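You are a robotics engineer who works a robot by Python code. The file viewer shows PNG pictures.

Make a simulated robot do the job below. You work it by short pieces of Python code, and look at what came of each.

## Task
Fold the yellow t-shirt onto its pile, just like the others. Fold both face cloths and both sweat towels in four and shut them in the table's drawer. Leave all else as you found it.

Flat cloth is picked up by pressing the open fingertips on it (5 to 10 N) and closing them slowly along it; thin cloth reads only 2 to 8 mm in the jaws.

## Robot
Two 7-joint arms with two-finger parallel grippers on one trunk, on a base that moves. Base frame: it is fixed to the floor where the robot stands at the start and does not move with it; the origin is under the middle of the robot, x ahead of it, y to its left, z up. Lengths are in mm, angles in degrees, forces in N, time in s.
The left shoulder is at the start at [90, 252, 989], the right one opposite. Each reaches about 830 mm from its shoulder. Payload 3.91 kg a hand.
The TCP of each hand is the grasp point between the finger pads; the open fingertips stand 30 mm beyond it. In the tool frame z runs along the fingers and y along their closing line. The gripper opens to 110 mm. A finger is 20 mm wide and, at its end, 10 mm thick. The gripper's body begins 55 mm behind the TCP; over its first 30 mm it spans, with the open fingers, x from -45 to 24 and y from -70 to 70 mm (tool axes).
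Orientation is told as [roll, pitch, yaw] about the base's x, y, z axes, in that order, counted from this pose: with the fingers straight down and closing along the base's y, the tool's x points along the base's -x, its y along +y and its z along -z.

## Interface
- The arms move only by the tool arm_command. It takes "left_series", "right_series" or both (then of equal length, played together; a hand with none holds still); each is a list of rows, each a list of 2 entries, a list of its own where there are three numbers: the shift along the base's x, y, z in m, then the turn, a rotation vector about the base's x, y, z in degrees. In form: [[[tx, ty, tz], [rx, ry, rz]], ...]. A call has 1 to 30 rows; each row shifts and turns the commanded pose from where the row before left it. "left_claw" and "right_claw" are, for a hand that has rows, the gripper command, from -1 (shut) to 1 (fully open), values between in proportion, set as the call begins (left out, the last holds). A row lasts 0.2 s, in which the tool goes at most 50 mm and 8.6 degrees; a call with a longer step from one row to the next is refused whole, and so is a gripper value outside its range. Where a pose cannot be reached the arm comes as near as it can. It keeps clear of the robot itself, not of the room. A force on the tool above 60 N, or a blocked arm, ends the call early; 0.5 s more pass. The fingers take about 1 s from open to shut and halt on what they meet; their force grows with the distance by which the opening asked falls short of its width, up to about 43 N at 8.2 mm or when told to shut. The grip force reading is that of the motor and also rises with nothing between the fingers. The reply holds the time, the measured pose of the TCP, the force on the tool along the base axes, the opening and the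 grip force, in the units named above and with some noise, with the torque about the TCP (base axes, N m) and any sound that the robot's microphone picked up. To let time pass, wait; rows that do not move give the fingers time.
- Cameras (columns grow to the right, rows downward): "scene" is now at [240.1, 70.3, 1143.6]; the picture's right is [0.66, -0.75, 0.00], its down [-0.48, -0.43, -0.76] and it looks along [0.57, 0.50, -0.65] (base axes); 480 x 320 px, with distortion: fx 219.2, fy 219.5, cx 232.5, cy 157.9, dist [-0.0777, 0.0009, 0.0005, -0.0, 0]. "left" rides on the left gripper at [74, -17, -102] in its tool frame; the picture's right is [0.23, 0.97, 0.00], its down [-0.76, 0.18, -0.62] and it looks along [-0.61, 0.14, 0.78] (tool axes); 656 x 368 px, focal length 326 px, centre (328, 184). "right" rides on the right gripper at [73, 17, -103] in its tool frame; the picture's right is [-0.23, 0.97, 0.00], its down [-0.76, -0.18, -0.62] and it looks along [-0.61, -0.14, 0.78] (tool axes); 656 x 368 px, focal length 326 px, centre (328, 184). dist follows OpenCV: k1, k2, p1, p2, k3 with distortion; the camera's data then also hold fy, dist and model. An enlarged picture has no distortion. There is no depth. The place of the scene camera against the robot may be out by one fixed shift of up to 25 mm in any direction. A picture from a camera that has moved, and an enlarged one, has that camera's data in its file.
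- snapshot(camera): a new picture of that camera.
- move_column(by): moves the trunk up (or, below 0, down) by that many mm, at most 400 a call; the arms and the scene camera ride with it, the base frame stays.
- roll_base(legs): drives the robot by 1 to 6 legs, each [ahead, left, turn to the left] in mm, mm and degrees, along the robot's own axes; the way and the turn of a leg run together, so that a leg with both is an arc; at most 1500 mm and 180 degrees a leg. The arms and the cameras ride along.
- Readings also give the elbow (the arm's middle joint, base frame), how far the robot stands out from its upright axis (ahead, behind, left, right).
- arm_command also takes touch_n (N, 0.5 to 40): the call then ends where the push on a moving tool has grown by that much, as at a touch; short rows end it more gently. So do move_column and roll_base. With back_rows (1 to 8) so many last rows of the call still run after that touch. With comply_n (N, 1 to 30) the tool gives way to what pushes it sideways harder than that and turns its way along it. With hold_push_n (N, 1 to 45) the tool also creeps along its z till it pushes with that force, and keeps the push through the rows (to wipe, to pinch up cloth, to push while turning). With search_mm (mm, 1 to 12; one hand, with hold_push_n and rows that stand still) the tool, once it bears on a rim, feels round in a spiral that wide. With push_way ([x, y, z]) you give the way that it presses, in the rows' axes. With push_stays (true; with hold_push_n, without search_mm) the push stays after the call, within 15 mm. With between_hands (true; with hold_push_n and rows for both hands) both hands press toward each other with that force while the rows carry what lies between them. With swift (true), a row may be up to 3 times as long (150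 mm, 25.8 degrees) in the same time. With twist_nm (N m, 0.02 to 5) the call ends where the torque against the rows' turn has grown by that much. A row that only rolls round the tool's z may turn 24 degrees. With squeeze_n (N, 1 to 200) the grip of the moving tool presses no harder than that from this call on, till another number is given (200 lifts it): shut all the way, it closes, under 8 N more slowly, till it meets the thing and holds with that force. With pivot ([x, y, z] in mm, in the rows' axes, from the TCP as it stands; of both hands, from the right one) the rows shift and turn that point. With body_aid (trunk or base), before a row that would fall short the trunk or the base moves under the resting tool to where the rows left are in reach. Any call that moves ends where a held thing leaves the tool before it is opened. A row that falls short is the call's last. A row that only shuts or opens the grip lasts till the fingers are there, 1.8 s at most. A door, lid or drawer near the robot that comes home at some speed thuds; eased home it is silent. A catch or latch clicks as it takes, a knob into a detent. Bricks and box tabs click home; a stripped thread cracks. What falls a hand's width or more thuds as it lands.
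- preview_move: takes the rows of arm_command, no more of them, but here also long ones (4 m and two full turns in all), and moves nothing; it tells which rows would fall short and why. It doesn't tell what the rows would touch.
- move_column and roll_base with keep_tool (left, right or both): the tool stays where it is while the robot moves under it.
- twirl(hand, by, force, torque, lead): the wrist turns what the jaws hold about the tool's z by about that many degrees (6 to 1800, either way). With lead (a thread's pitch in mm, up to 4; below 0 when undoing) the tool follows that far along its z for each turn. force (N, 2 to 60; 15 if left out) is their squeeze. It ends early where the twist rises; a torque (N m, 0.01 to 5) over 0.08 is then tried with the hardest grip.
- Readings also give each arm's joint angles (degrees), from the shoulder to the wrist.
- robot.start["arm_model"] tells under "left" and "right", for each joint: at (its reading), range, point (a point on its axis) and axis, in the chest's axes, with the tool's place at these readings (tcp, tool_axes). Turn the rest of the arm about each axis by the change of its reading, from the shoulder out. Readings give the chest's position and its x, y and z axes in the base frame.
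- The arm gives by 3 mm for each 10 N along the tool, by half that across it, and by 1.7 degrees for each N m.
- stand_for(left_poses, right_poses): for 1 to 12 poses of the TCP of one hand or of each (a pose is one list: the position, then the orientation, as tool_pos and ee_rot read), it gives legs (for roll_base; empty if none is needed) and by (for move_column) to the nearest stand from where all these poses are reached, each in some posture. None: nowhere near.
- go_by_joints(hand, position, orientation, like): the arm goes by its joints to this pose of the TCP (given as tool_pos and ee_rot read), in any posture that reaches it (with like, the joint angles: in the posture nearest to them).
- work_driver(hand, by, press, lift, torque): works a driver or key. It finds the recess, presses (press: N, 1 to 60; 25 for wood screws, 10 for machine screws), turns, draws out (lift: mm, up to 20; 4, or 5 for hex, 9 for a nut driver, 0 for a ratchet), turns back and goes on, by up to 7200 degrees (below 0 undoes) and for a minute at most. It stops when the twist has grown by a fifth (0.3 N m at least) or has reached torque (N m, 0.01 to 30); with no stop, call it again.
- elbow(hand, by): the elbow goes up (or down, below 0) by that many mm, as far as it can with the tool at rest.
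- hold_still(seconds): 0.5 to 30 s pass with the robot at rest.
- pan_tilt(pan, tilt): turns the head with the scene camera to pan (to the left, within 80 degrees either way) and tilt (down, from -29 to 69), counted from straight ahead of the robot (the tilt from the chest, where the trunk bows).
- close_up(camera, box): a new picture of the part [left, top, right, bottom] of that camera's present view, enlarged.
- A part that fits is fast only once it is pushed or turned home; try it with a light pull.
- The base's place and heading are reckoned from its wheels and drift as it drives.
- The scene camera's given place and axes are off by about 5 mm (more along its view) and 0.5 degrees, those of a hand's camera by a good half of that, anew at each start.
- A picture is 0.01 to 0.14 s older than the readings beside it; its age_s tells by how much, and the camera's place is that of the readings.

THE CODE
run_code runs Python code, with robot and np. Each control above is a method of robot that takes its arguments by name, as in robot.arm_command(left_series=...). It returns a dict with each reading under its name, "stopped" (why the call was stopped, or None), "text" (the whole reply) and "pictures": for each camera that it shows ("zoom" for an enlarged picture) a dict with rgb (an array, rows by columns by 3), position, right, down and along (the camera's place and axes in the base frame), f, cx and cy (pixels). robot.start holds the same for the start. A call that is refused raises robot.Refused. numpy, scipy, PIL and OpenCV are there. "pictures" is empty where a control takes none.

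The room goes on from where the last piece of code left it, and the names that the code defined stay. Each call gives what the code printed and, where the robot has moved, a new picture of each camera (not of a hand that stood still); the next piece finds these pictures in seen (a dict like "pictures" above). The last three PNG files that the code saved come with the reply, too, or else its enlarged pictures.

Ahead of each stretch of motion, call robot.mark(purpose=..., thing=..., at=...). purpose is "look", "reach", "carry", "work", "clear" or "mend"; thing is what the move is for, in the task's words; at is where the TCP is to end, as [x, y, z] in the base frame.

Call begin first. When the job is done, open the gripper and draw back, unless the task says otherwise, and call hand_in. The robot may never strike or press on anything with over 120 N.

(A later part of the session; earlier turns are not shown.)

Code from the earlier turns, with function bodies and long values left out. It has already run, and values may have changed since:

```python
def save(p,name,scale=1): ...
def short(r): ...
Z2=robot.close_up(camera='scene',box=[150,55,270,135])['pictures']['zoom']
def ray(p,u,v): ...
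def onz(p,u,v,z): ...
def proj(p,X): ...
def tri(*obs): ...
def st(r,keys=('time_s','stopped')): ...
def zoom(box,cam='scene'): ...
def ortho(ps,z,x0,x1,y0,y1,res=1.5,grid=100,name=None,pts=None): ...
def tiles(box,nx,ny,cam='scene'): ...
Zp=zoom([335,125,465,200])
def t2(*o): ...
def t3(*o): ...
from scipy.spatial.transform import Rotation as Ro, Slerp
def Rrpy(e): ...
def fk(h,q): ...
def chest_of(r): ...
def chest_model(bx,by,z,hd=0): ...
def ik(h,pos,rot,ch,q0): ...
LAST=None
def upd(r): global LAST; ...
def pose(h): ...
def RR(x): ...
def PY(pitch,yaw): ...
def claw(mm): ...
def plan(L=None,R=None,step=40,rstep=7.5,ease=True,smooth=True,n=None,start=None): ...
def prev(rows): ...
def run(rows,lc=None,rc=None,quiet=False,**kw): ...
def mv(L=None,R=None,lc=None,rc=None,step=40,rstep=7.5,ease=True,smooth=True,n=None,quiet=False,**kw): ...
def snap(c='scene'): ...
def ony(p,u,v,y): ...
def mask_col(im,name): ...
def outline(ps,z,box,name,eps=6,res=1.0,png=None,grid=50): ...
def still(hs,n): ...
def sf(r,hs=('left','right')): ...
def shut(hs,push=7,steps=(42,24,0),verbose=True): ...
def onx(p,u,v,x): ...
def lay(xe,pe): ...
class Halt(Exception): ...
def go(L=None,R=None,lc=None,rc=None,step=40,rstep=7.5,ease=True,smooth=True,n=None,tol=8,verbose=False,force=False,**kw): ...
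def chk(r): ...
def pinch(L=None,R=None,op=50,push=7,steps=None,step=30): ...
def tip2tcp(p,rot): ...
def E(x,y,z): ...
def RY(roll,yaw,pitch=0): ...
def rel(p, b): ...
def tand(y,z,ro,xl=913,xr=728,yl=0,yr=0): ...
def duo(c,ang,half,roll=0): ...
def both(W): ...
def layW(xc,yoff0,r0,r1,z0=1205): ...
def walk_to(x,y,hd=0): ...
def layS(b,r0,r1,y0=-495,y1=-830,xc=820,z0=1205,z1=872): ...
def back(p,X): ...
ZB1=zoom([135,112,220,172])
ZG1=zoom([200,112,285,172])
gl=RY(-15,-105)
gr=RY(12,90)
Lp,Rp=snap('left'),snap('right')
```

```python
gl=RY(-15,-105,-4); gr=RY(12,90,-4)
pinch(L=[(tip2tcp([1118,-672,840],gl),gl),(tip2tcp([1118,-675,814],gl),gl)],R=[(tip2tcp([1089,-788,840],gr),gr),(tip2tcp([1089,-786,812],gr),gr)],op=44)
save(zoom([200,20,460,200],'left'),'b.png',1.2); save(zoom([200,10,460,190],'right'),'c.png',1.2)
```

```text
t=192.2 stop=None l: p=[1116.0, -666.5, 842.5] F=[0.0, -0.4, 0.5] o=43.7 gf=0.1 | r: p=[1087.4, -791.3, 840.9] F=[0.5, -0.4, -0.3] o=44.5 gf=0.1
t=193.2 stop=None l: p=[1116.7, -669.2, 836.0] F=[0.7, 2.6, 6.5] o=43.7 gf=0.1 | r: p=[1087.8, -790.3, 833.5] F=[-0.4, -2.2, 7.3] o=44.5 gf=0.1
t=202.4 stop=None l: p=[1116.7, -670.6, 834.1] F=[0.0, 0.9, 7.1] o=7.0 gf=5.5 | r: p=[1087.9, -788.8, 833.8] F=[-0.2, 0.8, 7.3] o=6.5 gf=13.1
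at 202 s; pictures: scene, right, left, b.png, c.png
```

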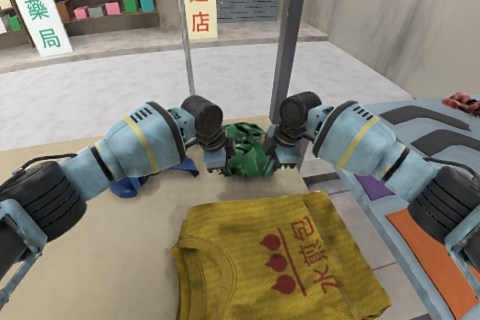

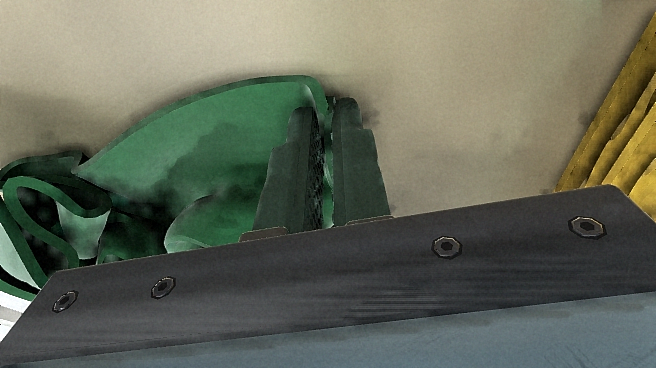

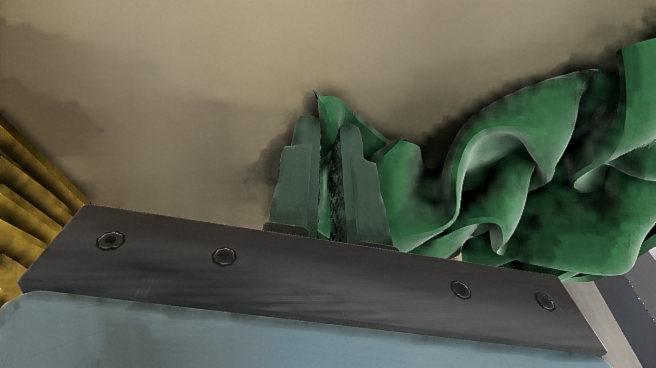

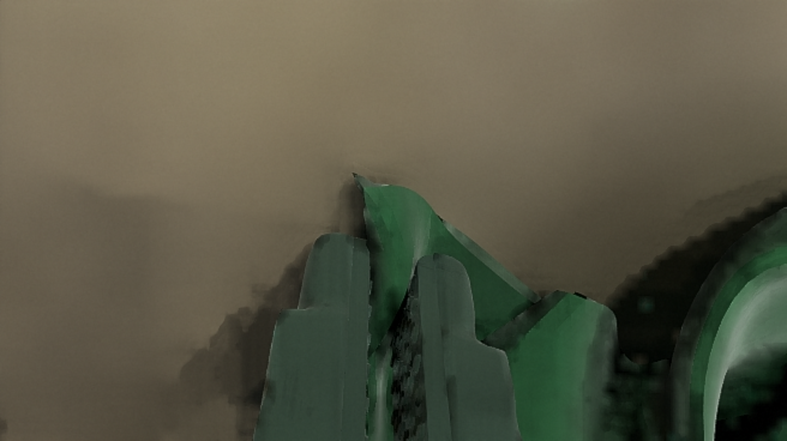

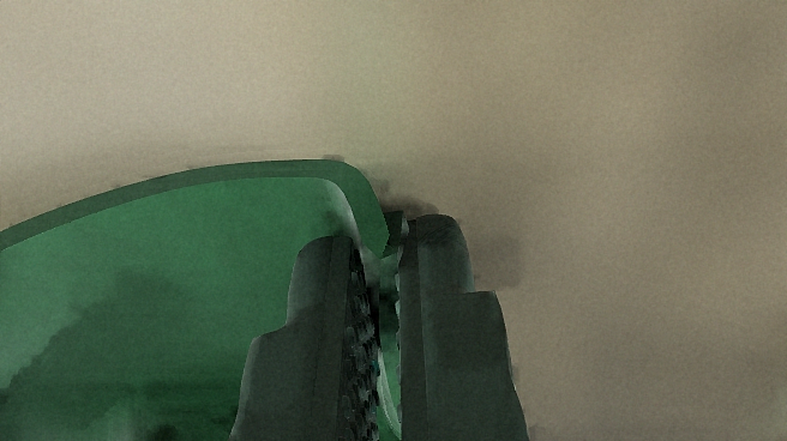

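```python
robot.mark(purpose='carry',thing='green sweat towel',at=[1080,-600,1400])
def hd_rot(roll,yaw,pitch,hd): return Ro.from_euler('z',hd,degrees=True)*RY(roll,yaw,pitch)
go(L=[([1125,-660,900],RY(-13,-103,-8)),([1135,-615,1050],hd_rot(-8,-90,-25,-12)),([1110,-590,1250],hd_rot(-4,-90,-42,-12))],
   R=[([1098,-792,900],RY(10,87,-8)),([1095,-795,1050],hd_rot(8,90,-25,-12)),([1067,-792,1250],hd_rot(4,90,-42,-12))],step=35,lc=0,rc=0)
S_=snap(); save(S_,'a.png',2)
```

```text
t=205.7 stop=None l: p=[1109.9, -589.6, 1246.6] F=[-1.5, 0.1, 0.5] o=4.1 gf=42.7 | r: p=[1067.1, -792.8, 1245.3] F=[0.6, 0.1, -1.2] o=4.1 gf=43.0
at 206 s; pictures: scene, right, left, a.png
```

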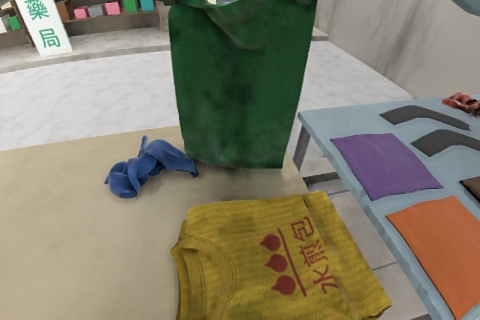

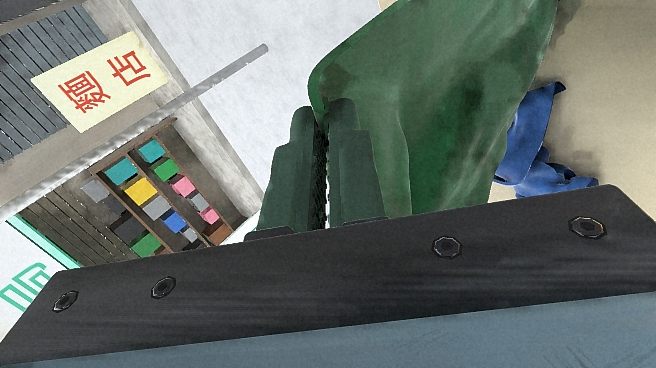

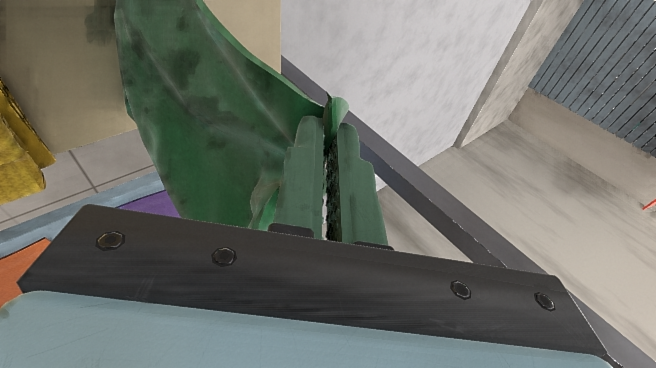

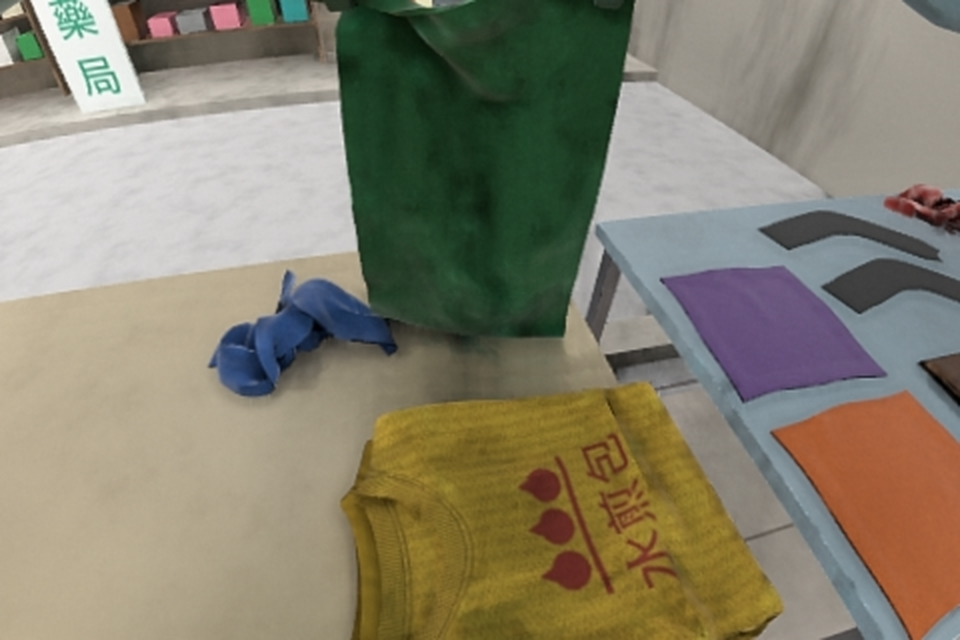

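```python
def tip(h):
    p,R_=pose(h); return p+30*R_.apply([0,0,-1])
def onplane(p,u,v,a,b):
    n=np.cross(b-a,[0,0,1]); o,d=ray(p,u,v); return o+d*((a-o)@n)/(d@n)
a,b=tip('left'),tip('right'); print(a,b,np.linalg.norm(a-b))
c1=onplane(S_,185,156,a,b); c2=onplane(S_,282,168,a,b); print(c1.round(),c2.round(),np.linalg.norm(c1-c2))
print(onplane(S_,168,10,a,b).round(),onplane(S_,316,5,a,b).round())
save(zoom([150,0,330,190]),'a.png',2)
```

```text
[1128.93234172 -595.29285281 1224.11975543] [1086.91517217 -795.40320681 1222.92630415] 204.47743308259592
[1134. -572.  885.] [1081. -825.  837.] 262.59895728997446
[1130. -591. 1211.] [1081. -822. 1219.]
at 208 s; pictures: a.png
```

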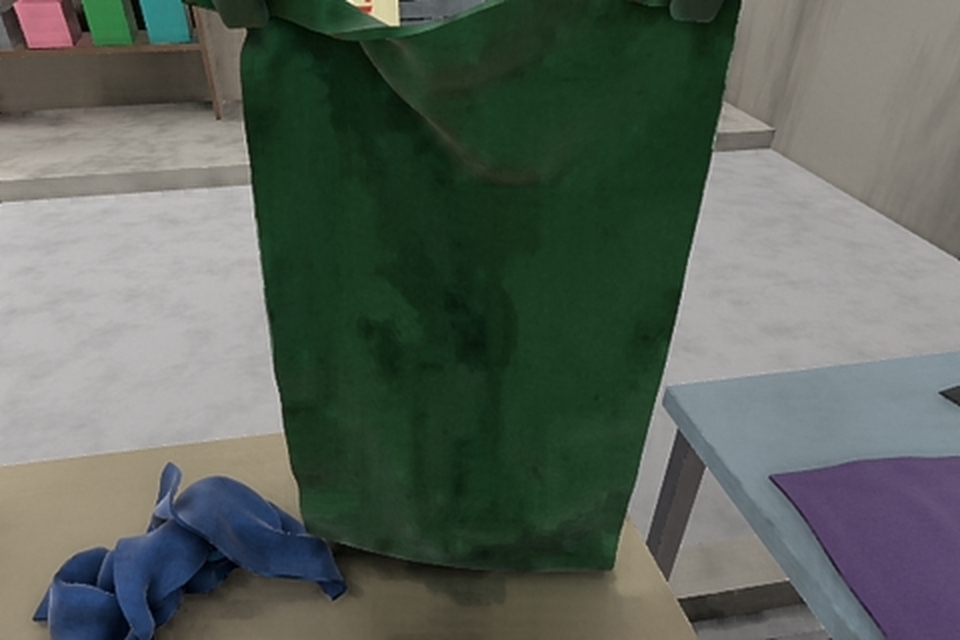

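```python
robot.mark(purpose='carry',thing='green sweat towel',at=[660,345,1270])
chk(robot.move_column(by=80))
def sbs(c,half,pitch,roll=0,hd=0):
    "hands side by side, closing along the heading; c = middle of the fingertips"
    d=np.array([-np.sin(np.radians(hd)),np.cos(np.radians(hd)),0])*half
    a=hd_rot(-roll,-90,pitch,hd); b=hd_rot(roll,90,pitch,hd)
    return (tip2tcp(np.array(c)+d,a),a),(tip2tcp(np.array(c)-d,b),b)
def ahead(d,left=0,z=0):
    c=LAST['robot x, y, heading']; a=np.radians(c[2])
    return np.array([c[0]+d*np.cos(a)-left*np.sin(a),c[1]+d*np.sin(a)+left*np.cos(a),z])
go(**both([sbs(ahead(500,0,1320),116,-40,0,-12)]))
S_=snap()
chk(robot.roll_base(legs=[[-200,180,12],[-45,740,0]]))
S_=snap(); save(S_,'a.png',2)
```

```text
t=209.2 stop=None
left: p=[1111.4, -590.1, 1323.6] rot=[41.7, -4.2, -101.9] F=[-1.5, 1.0, 0.9] open=4.1 gf=42.8 j=[113.3, 15.3, -51.9, 81.2, 52.0, -104.5, -38.7] el=[918.0, -327.0, 1268.0]
right: p=[1068.8, -792.9, 1322.7] rot=[-41.7, -4.3, 77.6] F=[0.6, 0.3, -1.6] open=4.1 gf=43.2 j=[112.2, 15.4, -50.1, 81.6, 50.8, -105.3, -39.7] el=[785.0, -949.0, 1262.1]
base=[500.9, -564.5, -12.0] chest=[518.0, -565.4, 1220.8] cx=[0.9334, -0.2004, -0.2976] trav=[-469.0, 45.0] out=[640.0, 280.0, 400.0, 400.0] head=[0.0, 45.0]
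stops so far: 2, the hardest at 77 N
t=210.8 stop=None l: p=[993.0, -551.2, 1344.2] F=[-1.6, -3.1, 0.4] o=4.1 gf=43.0 | r: p=[944.3, -776.9, 1344.5] F=[0.6, 3.0, -1.6] o=4.1 gf=43.0
t=219.6 stop=None
left: p=[743.5, 511.4, 1345.0] rot=[40.1, -0.1, -89.3] F=[-1.3, -2.6, 0.3] open=4.3 gf=43.1 j=[131.7, 28.5, -69.6, 103.2, 79.2, -105.2, -19.2] el=[570.1, 779.9, 1352.1]
right: p=[745.8, 280.2, 1345.2] rot=[-40.1, 0.0, 90.9] F=[0.1, 3.4, -1.7] open=4.1 gf=42.9 j=[130.4, 28.6, -67.8, 103.6, 78.3, -106.5, -19.7] el=[582.1, 7.9, 1345.9]
base=[263.2, 387.6, 0.8] chest=[281.9, 391.3, 1221.2] cx=[0.9551, 0.0122, -0.2959] trav=[-470.0, 44.0] out=[510.0, 280.0, 460.0, 460.0] head=[0.0, 45.0]
stops so far: 2, the hardest at 77 N
at 220 s; pictures: scene, right, left, a.png
```

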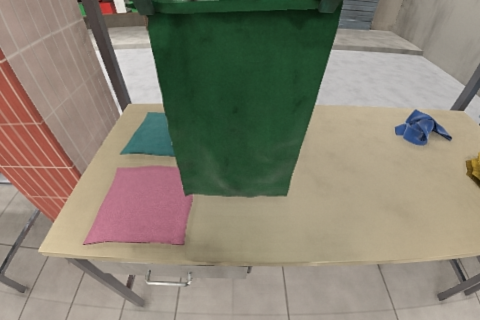

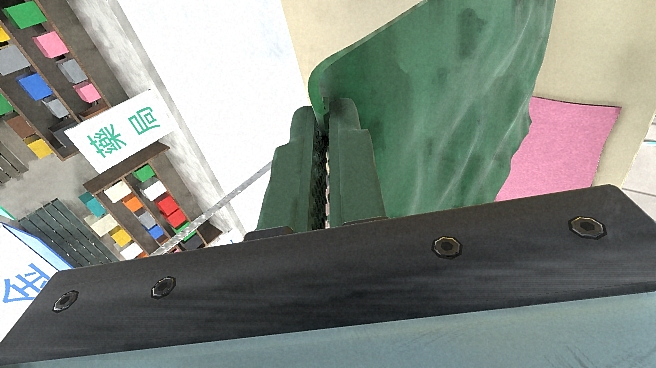

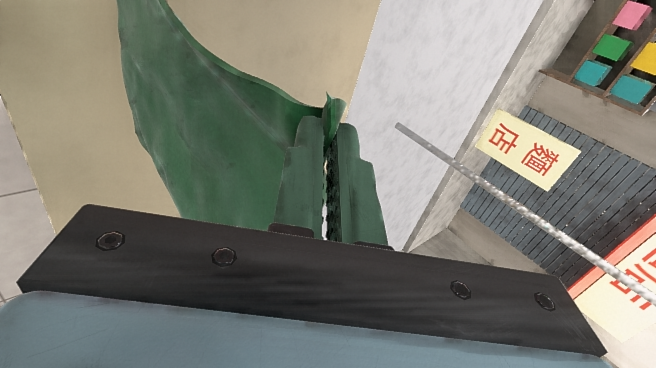

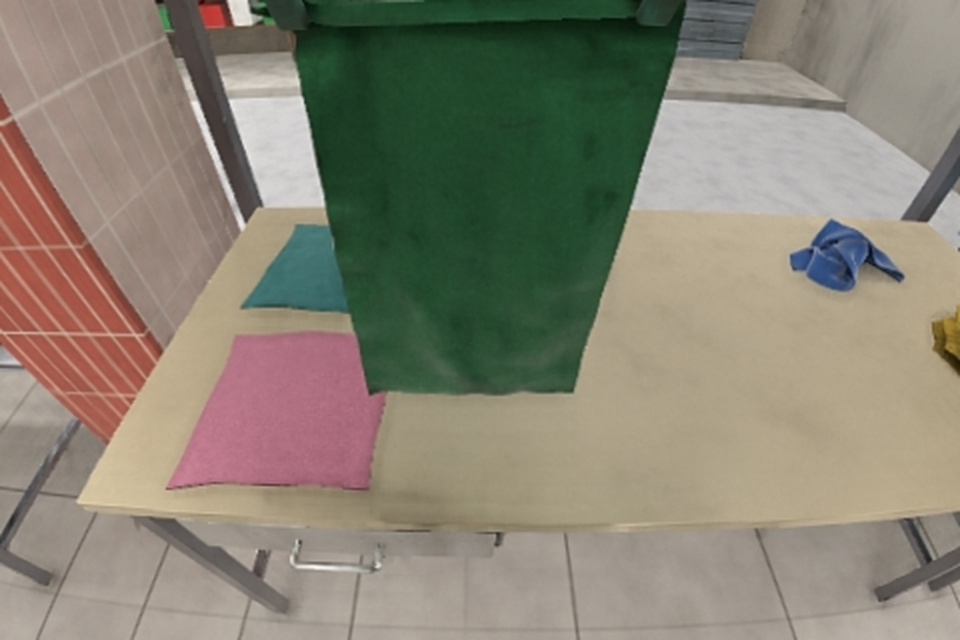

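```python
a,b=tip('left'),tip('right'); print(a,b)
c1=onplane(S_,184.5,196,a,b); c2=onplane(S_,287,196,a,b); print(c1.round(),c2.round(),np.linalg.norm(c1-c2))
T=tiles([20,90,480,290],4,2)
ortho(T,802,560,1450,-650,1000,res=1.5,grid=100,name='a.png')
```

```text
[ 762.82275606  511.59602959 1322.05239292] [ 765.12132497  280.50352363 1322.25235797]
[763. 522. 904.] [765. 255. 906.] 267.84343149995436
at 221 s; pictures: a.png
```

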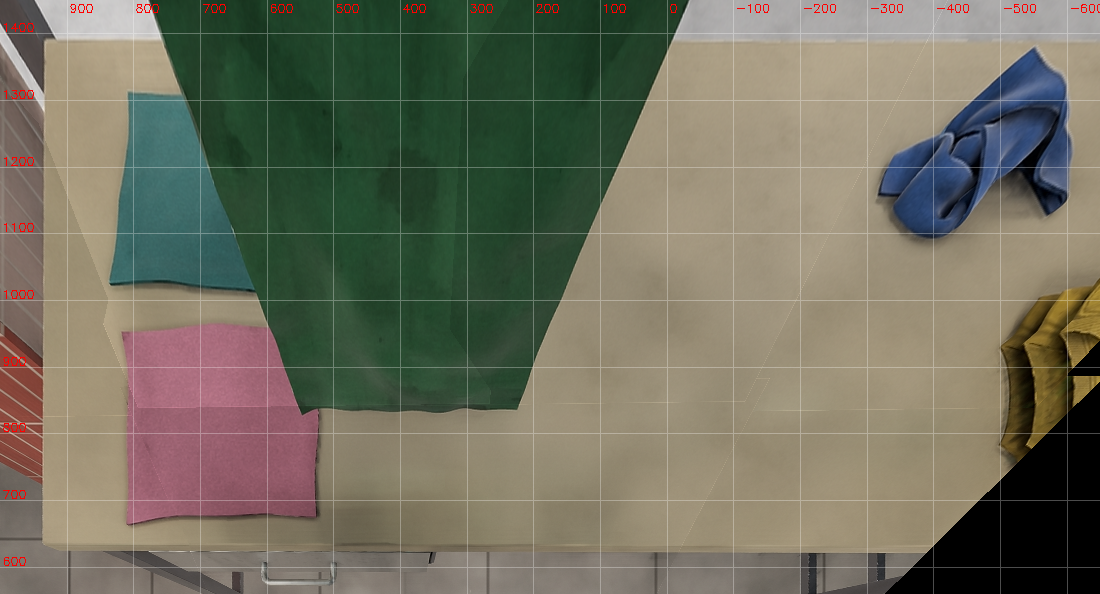

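```python
robot.mark(purpose='work',thing='green sweat towel',at=[900,350,1000])
W=[sbs([650,355,1275],114,-25),sbs([640,350,1232],114,-22),sbs([690,350,1180],114,-22),sbs([790,350,1090],114,-22),sbs([900,350,992],114,-20)]
go(**both(W),step=28)
S_=snap(); T=tiles([150,150,360,300],2,2)
ortho(T,804,580,1000,150,560,res=0.7,grid=50,name='a.png')
```

```text
t=225.6 stop=None l: p=[889.7, 462.3, 1020.7] F=[-1.1, -0.1, 0.3] o=4.1 gf=43.3 | r: p=[889.0, 235.1, 1019.7] F=[0.0, 0.3, -0.6] o=4.1 gf=42.8
at 226 s; pictures: scene, right, left, a.png
```

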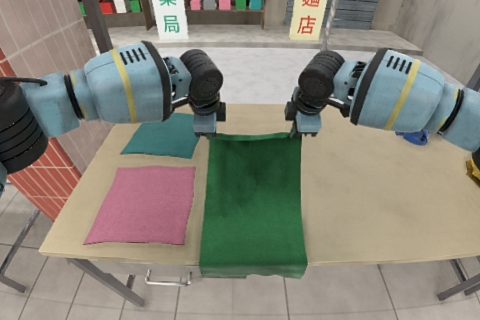

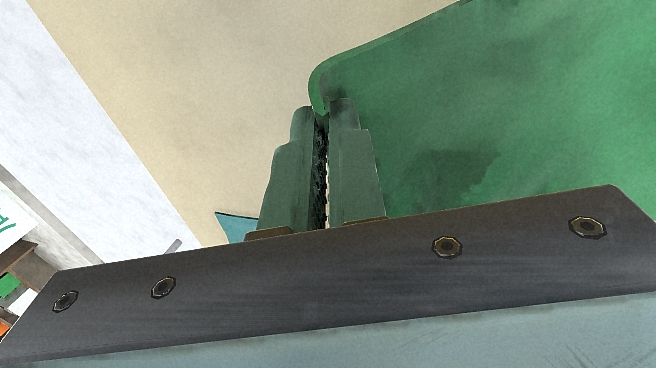

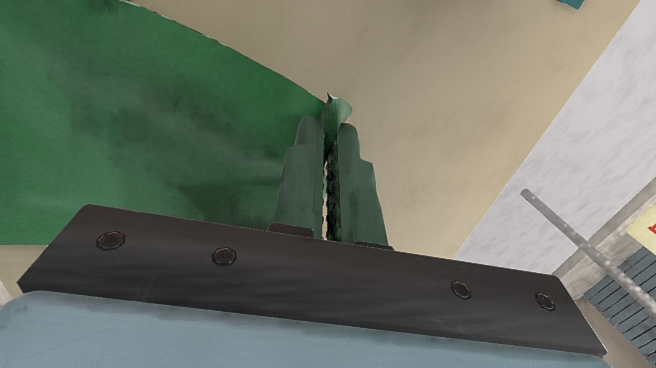

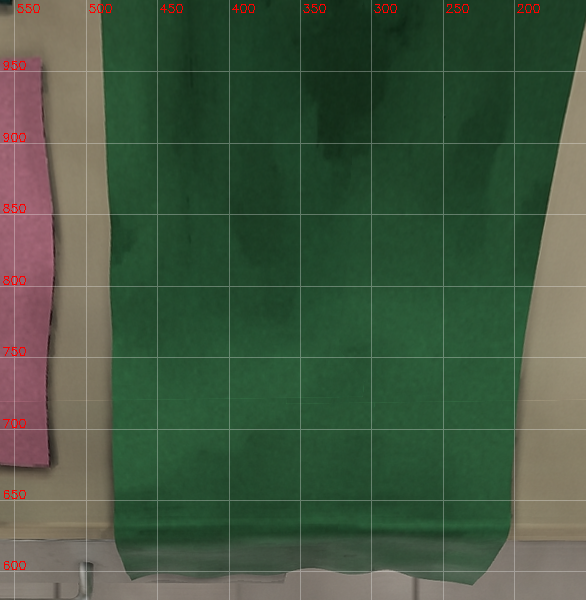

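```python
W=[sbs([1000,348,950],114,-35)]
go(**both(W),step=22)
S_=snap(); T=tiles([150,150,360,300],2,2)
ortho(T,804,580,1000,150,560,res=0.7,grid=50,name='a.png')
```

```text
t=228.5 stop=None l: p=[982.7, 462.3, 974.6] F=[-1.3, -0.5, 0.7] o=4.1 gf=43.2 | r: p=[983.3, 234.2, 975.0] F=[0.3, 0.6, -0.5] o=4.1 gf=42.9
at 229 s; pictures: scene, right, left, a.png
```

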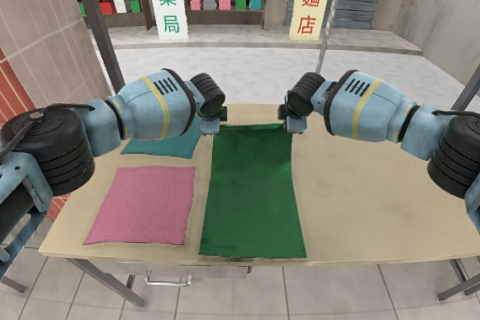

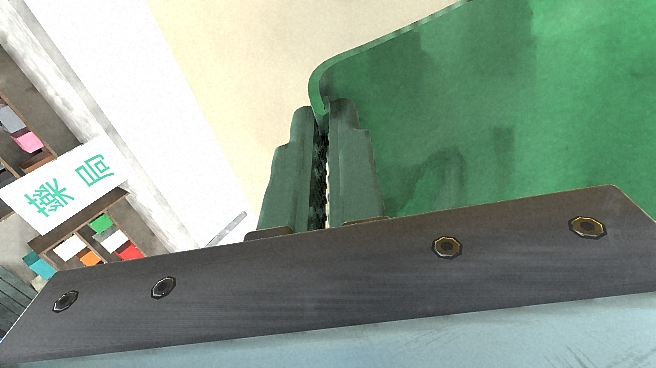

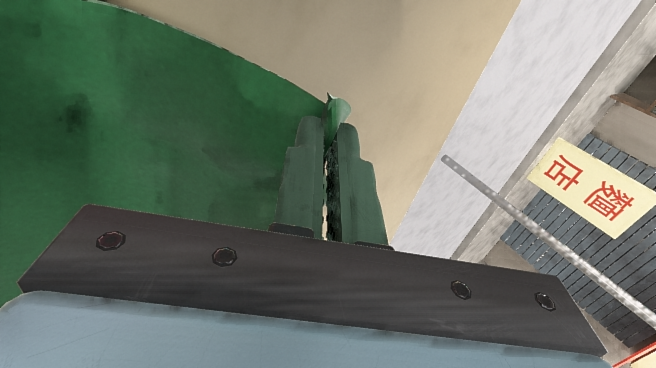

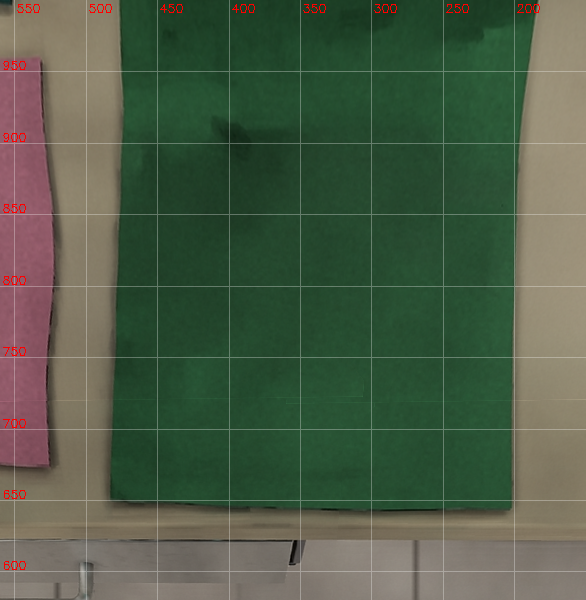

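```python
robot.mark(purpose='work',thing='green sweat towel',at=[680,352,850])
W=[sbs([940,349,975],113.5,-30),sbs([865,350,985],113.5,-25),sbs([785,351,940],113.5,-20),sbs([712,352,862],113.5,-15)]
go(**both(W),step=26)
S_=snap(); T=tiles([150,150,360,300],2,2)
ortho(T,804,580,1000,150,560,res=0.7,grid=50,name='a.png')
Lp,Rp=snap('left'),snap('right')
```

```text
t=231.9 stop=None l: p=[705.5, 465.3, 890.6] F=[-0.4, 0.0, 0.1] o=4.1 gf=42.6 | r: p=[704.3, 238.6, 891.4] F=[0.5, 0.1, -0.2] o=4.1 gf=42.9
at 232 s; pictures: scene, right, left, a.png
```

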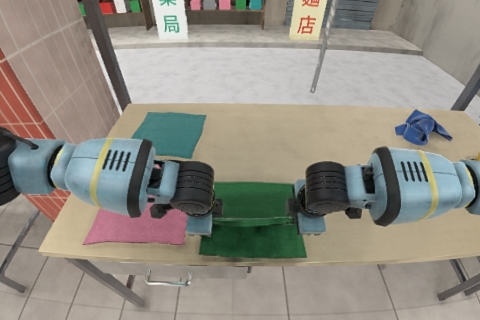

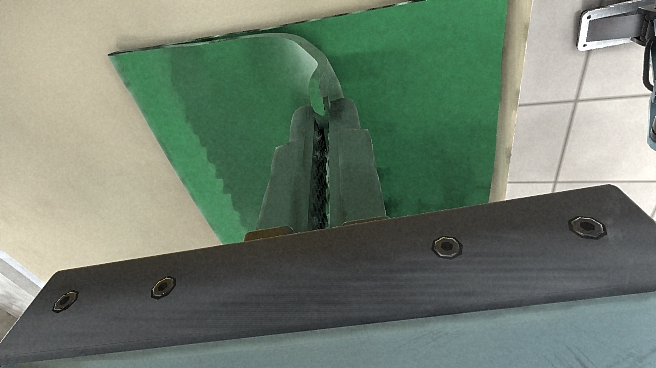

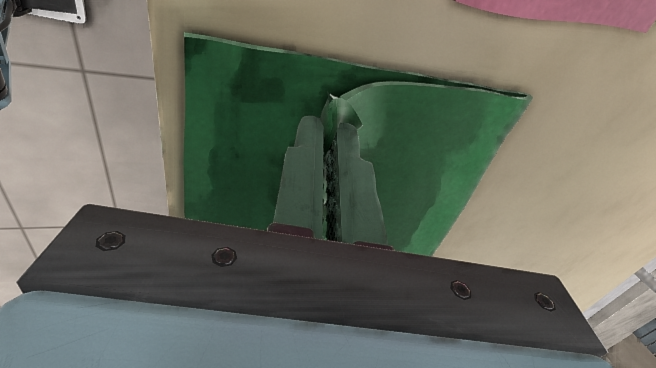

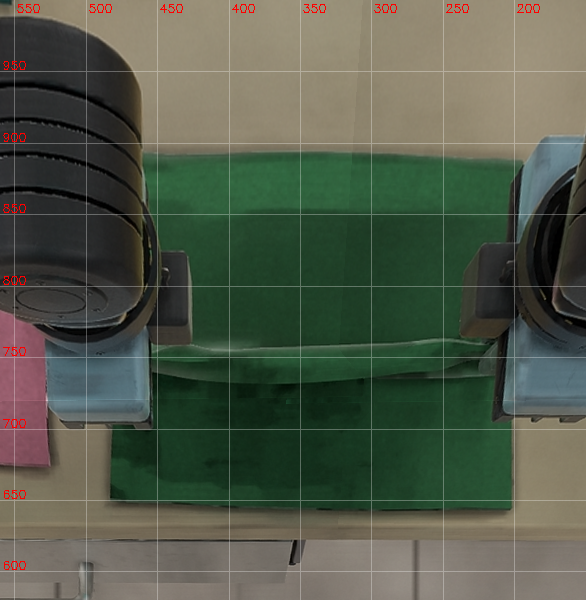

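```python
print('L tail',onz(Lp,184,35,804).round(),'L fold',onz(Lp,530,97,806).round(),'tip',tip('left').round())
print('R tail edge',onz(Rp,506,20,803).round(),'R side',onz(Rp,400,5,803).round(),'R fold',onz(Rp,108,55,805).round(),'tip',tip('right').round())
print('held L corner',onx(Lp,331,94,708),'held R edge',onx(Rp,320,57,716),onx(Rp,320,112,705))
```

```text
L tail [649. 482. 804.] L fold [886. 475. 806.] tip [713. 465. 862.]
R tail edge [633. 219. 803.] R side [681. 203. 803.] R fold [880. 199. 805.] tip [712. 239. 862.]
held L corner [708. 487. 867.] held R edge [716. 212. 838.] [705. 218. 881.]
at 232 s; pictures: none, as the robot has not moved
```

```python
al=RY(0,-90,-12); ar=RY(0,90,-12)
go(L=[(tip2tcp([690,460,835],al),al),(tip2tcp([680,459,817],al),al)],R=[(tip2tcp([678,232,835],ar),ar),(tip2tcp([665,231,815],ar),ar)],step=20)
robot.mark(purpose='clear',thing='green sweat towel',at=[700,480,980])
go(L=[(tip2tcp([676,459,824],al),al)],R=[(tip2tcp([661,231,822],ar),ar)],lc=50,rc=50,n=3)
go(L=[(tip2tcp([668,462,870],al),al),([700,520,990],RY(0,-90))],R=[(tip2tcp([655,228,870],ar),ar),([700,170,990],RY(0,90))])
S_=snap(); T=tiles([150,150,360,300],2,2)
outline(T,808,(580,1000,150,520),'green',res=0.7,png='a.png')
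```

```text
t=233.4 stop=None l: p=[672.8, 459.4, 846.7] F=[-0.1, -0.5, 0.2] o=4.1 gf=43.2 | r: p=[659.1, 230.3, 843.7] F=[0.6, 0.3, 0.1] o=4.1 gf=42.9
t=234.2 stop=None l: p=[669.5, 459.4, 852.9] F=[-0.3, 0.0, 0.3] o=50.2 gf=0.0 | r: p=[654.7, 231.6, 851.3] F=[0.5, -0.1, -0.4] o=49.5 gf=0.0
t=236.7 stop=None l: p=[700.0, 519.2, 989.6] F=[0.4, -0.3, 0.2] o=50.2 gf=0.0 | r: p=[699.6, 170.6, 990.5] F=[0.6, 0.2, -0.2] o=49.5 gf=0.0
green poly [[886, 472], [649, 481], [640, 204], [869, 192]] area 65678 rect (761, 337) 283 240 2.8
at 237 s; pictures: scene, right, left, a.png
```

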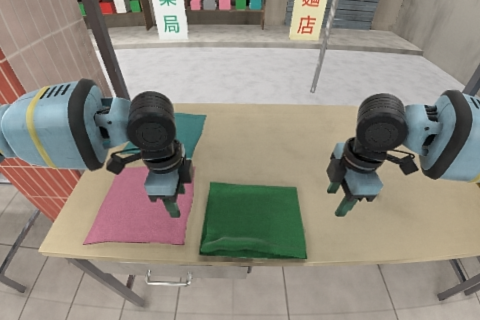

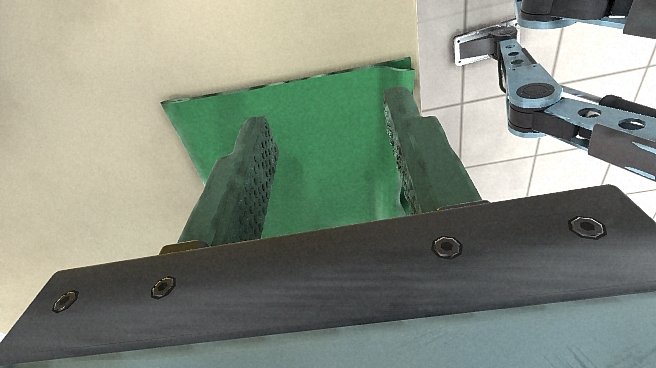

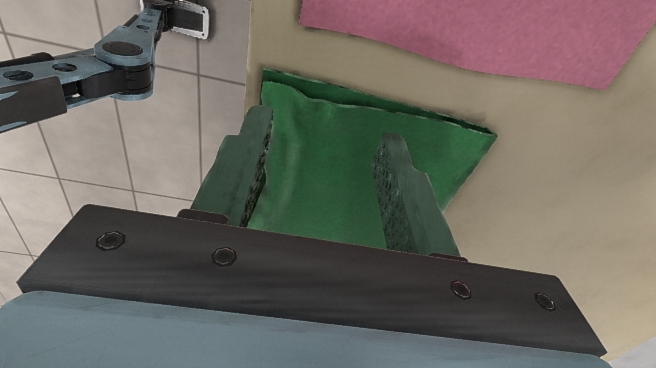

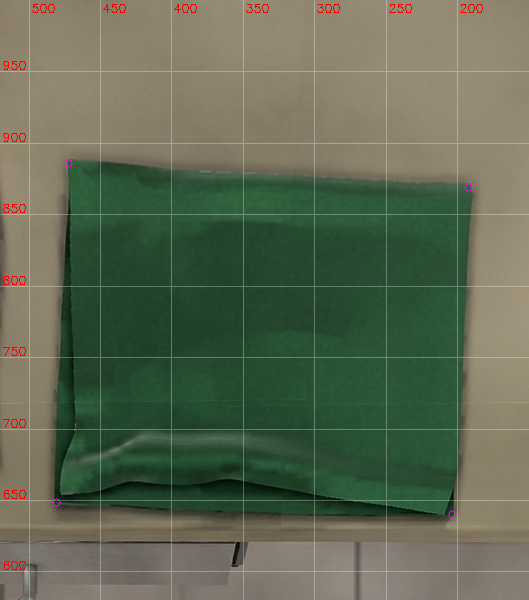

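```python
robot.mark(purpose='reach',thing='blue sweat towel',at=[1130,-570,835])
walk_to(500,-470,0)
S_=snap(); ZB2=zoom([175,115,300,205]); save(ZB2,'a.png',2)
Lp,Rp=snap('left'),snap('right')
```

```text
t=244.5 stop=None
left: p=[939.3, -354.5, 989.8] rot=[-0.2, -0.5, -90.7] F=[0.3, -0.5, 0.1] open=50.2 gf=0.0 j=[109.2, 33.7, -98.4, 108.7, 89.5, -82.0, -16.0] el=[830.9, -66.0, 1219.9]
right: p=[935.1, -703.9, 990.3] rot=[0.3, -0.1, 89.8] F=[0.5, -0.3, -0.4] open=49.5 gf=0.1 j=[107.7, 50.0, -96.6, 114.1, 87.9, -84.3, -25.5] el=[776.9, -966.1, 1213.2]
base=[505.8, -477.4, 0.3] chest=[519.9, -479.3, 1220.7] cx=[0.955, 0.0027, -0.2967] trav=[-470.0, 45.0] out=[490.0, 280.0, 480.0, 560.0] head=[0.0, 45.0]
stops so far: 2, the hardest at 77 N
at 244 s; pictures: scene, right, left, a.png
```

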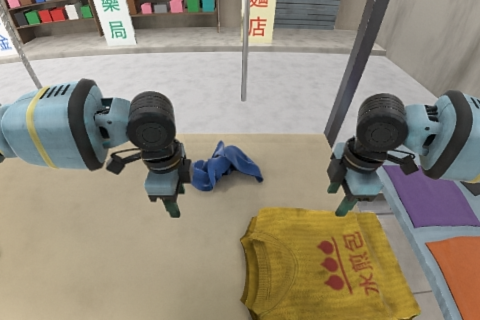

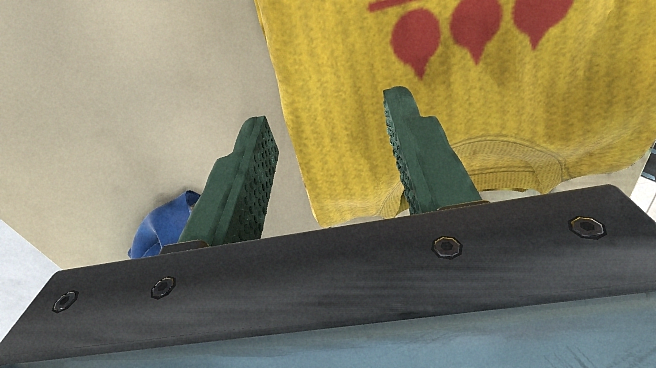

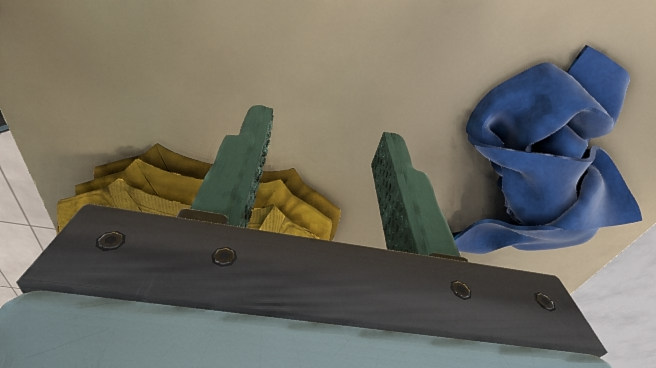

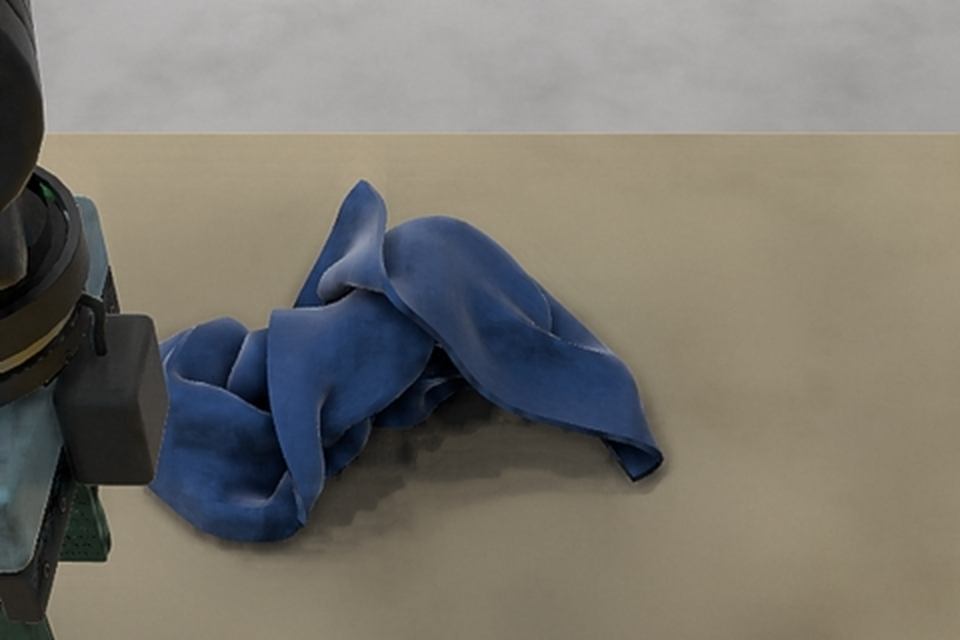

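```python
ZLb=zoom([440,30,656,270],'left'); save(ZLb,'a.png',1.6)
ZRb=zoom([110,170,230,270],'right'); save(ZRb,'b.png',1.4)
print('B',tri((ZB2,181,90),(Lp,641,220)))
print('A',tri((ZB2,316,240),(Rp,186,191)))
```

```text
B (array([1269.9, -435.9,  865.4]), [1.3, 1.3])
A (array([1143.2, -569. ,  785.3]), [1.2, 1.2])
at 244 s; pictures: a.png, b.png
```

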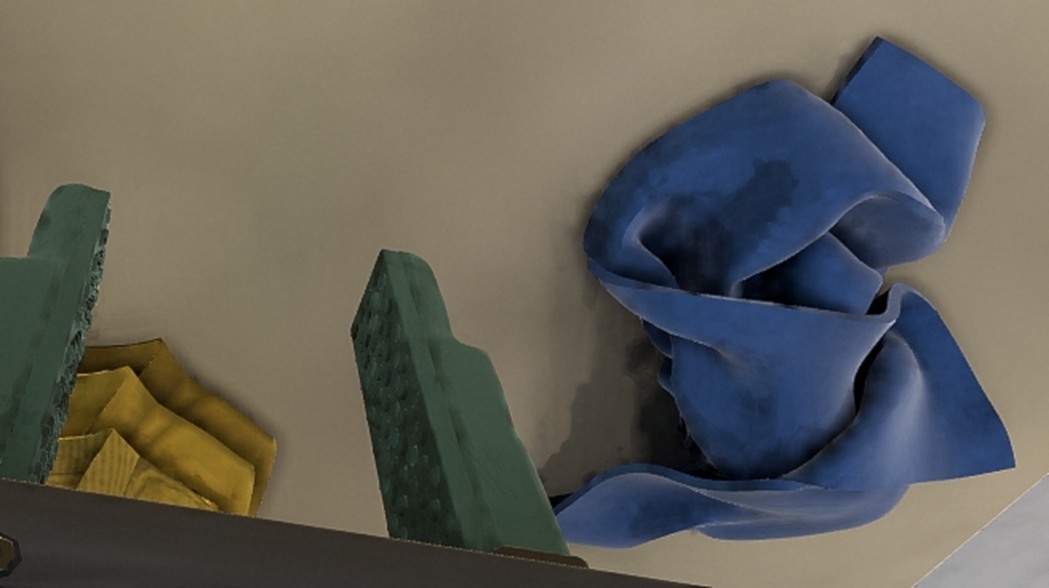

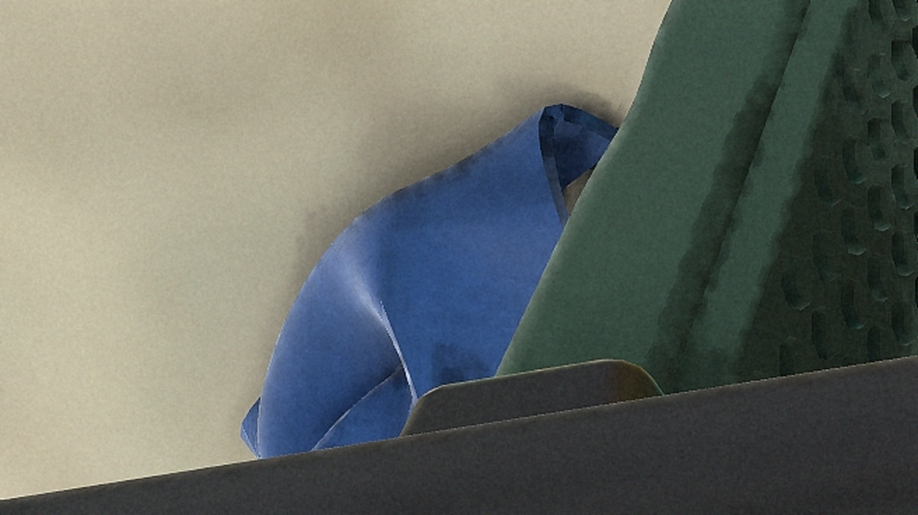

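```python
robot.mark(purpose='reach',thing='blue sweat towel',at=[1235,-435,875])
gb=RY(0,-180,-35)
go(L=[([1040,-400,1050],RY(0,-140,-20))],R=[([860,-720,1090],RY(10,90,-20))],lc=40)
chk(robot.move_column(by=-90))
go(L=[(tip2tcp([1212,-432,920],gb),gb)],verbose=True)
Lp=snap('left'); S_=snap(); ZB2=zoom([175,110,300,200]); save(ZB2,'a.png',2); save(Lp,'b.png',1.5)
```

```text
t=246.7 stop=None l: p=[1039.6, -399.1, 1050.0] F=[-0.8, 0.1, 0.5] o=40.1 gf=0.1 | r: p=[860.1, -719.2, 1090.6] F=[0.7, 0.0, -0.3] o=49.5 gf=0.0
t=248.4 stop=None
left: p=[1039.5, -399.4, 960.6] rot=[13.1, 14.9, -138.4] F=[-0.7, -0.1, 0.1] open=40.1 gf=0.0 j=[107.9, 24.3, -72.8, 104.0, 63.9, -99.3, -67.1] el=[880.0, -115.0, 1065.1]
right: p=[860.2, -719.0, 940.7] rot=[-10.3, -9.7, 88.2] F=[0.6, 0.2, -0.4] open=49.5 gf=0.1 j=[108.9, 70.6, -77.0, 144.0, 83.7, -82.9, -13.8] el=[709.0, -1034.0, 1098.1]
base=[505.8, -477.2, 0.3] chest=[552.2, -478.4, 1124.8] cx=[0.8779, 0.0023, -0.4789] trav=[-380.0, 135.0] out=[570.0, 300.0, 430.0, 620.0] head=[0.0, 45.0]
stops so far: 2, the hardest at 77 N
t=250.2 stop=None
left: p=[1195.8, -431.2, 944.1] rot=[-0.1, 35.0, -179.9] F=[-1.5, 0.3, 0.7] open=40.1 gf=0.0 j=[112.6, 11.8, -82.9, 70.7, 52.2, -75.6, -118.7] el=[900.1, -186.8, 1084.0]
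right: p=[860.4, -719.0, 940.0] rot=[-10.3, -9.7, 88.2] F=[0.8, 0.1, -0.1] open=49.5 gf=0.0 j=[108.8, 70.5, -77.1, 144.0, 83.6, -82.8, -13.9] el=[709.0, -1034.0, 1098.1]
base=[505.8, -477.2, 0.3] chest=[552.3, -478.4, 1124.9] cx=[0.8779, 0.0023, -0.4789] trav=[-380.0, 135.0] out=[720.0, 300.0, 360.0, 620.0] head=[0.0, 45.0]
left joints allow a turn about the tool's z of: [60.0, -330.0]
stops so far: 2, the hardest at 77 N
at 250 s; pictures: scene, right, left, a.png, b.png
```

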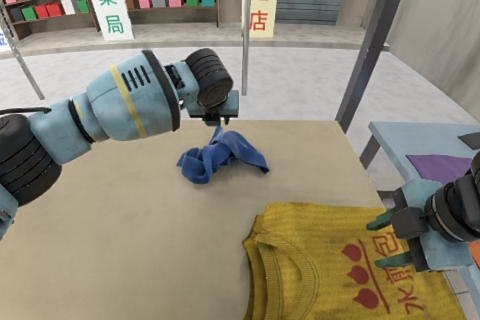

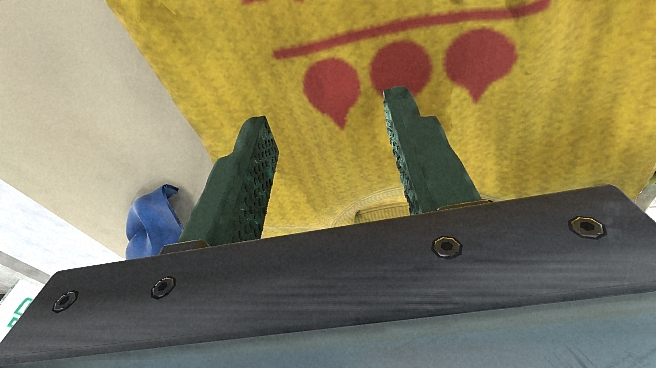

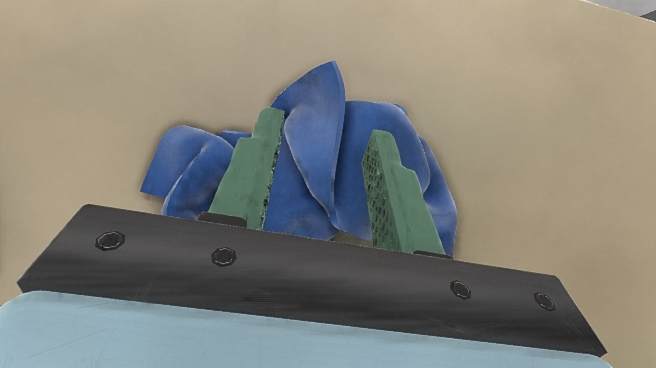

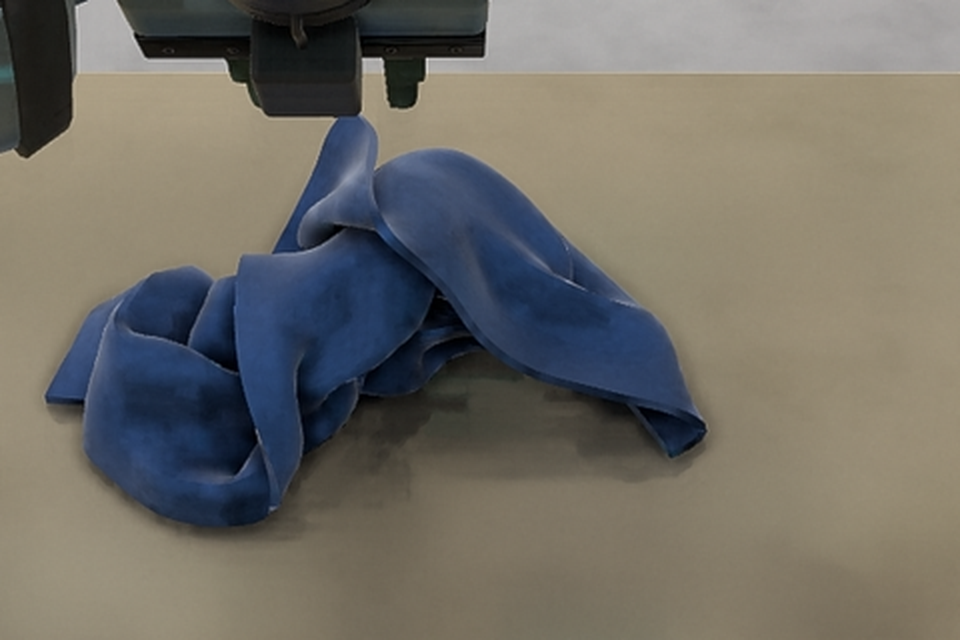

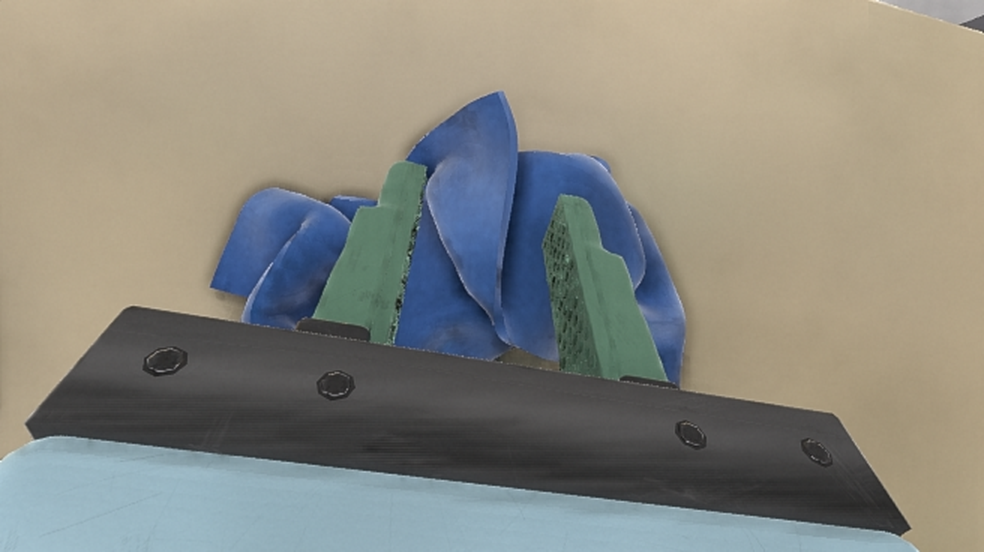

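```python
print('B',tri((Lp,335,61),(ZLb,1014/1.6,466/1.6)))
for uv in ((344,90),(341,130),(335,180),(333,225)): print(uv,onz(Lp,*uv,868).round(),onz(Lp,*uv,878).round())
print('side',onz(Lp,300,78,835).round(),onz(Lp,273,105,810).round(),'hump',onz(Lp,370,103,850).round())
print(tip('left'))
```

```text
B (array([1261.6, -432.3,  869.7]), [0.1, 0.1])
(344, 90) [1246. -441.  868.] [1244. -440.  878.]
(341, 130) [1222. -444.  868.] [1221. -443.  878.]
(335, 180) [1191. -446.  868.] [1191. -445.  878.]
(333, 225) [1162. -451.  868.] [1164. -449.  878.]
side [1256. -413.  835.] [1237. -397.  810.] hump [1246. -463.  850.]
[1213.00714929 -431.1176079   919.5254761 ]
at 250 s; pictures: none, as the robot has not moved
```

```python
go(L=[(tip2tcp([1236,-436,880],gb),gb),(tip2tcp([1248,-435,850],gb),gb)],lc=30,step=22)
r=upd(robot.arm_command(**still(['left'],4),left_claw=-1)); sf(r)
save(zoom([200,20,460,200],'left'),'a.png',1.2)
```

```text
t=251.7 stop=None l: p=[1230.4, -435.1, 874.3] F=[-1.3, 0.2, 0.9] o=30.2 gf=0.1 | r: p=[860.3, -719.0, 939.9] F=[0.6, -0.1, -0.3] o=49.5 gf=0.1
t=257.5 stop=None l: p=[1230.4, -435.3, 874.3] F=[-1.2, 0.2, 0.7] o=3.6 gf=13.0 | r: p=[860.4, -719.0, 939.8] F=[0.5, 0.0, -0.4] o=49.5 gf=0.0
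at 258 s; pictures: scene, left, a.png
```

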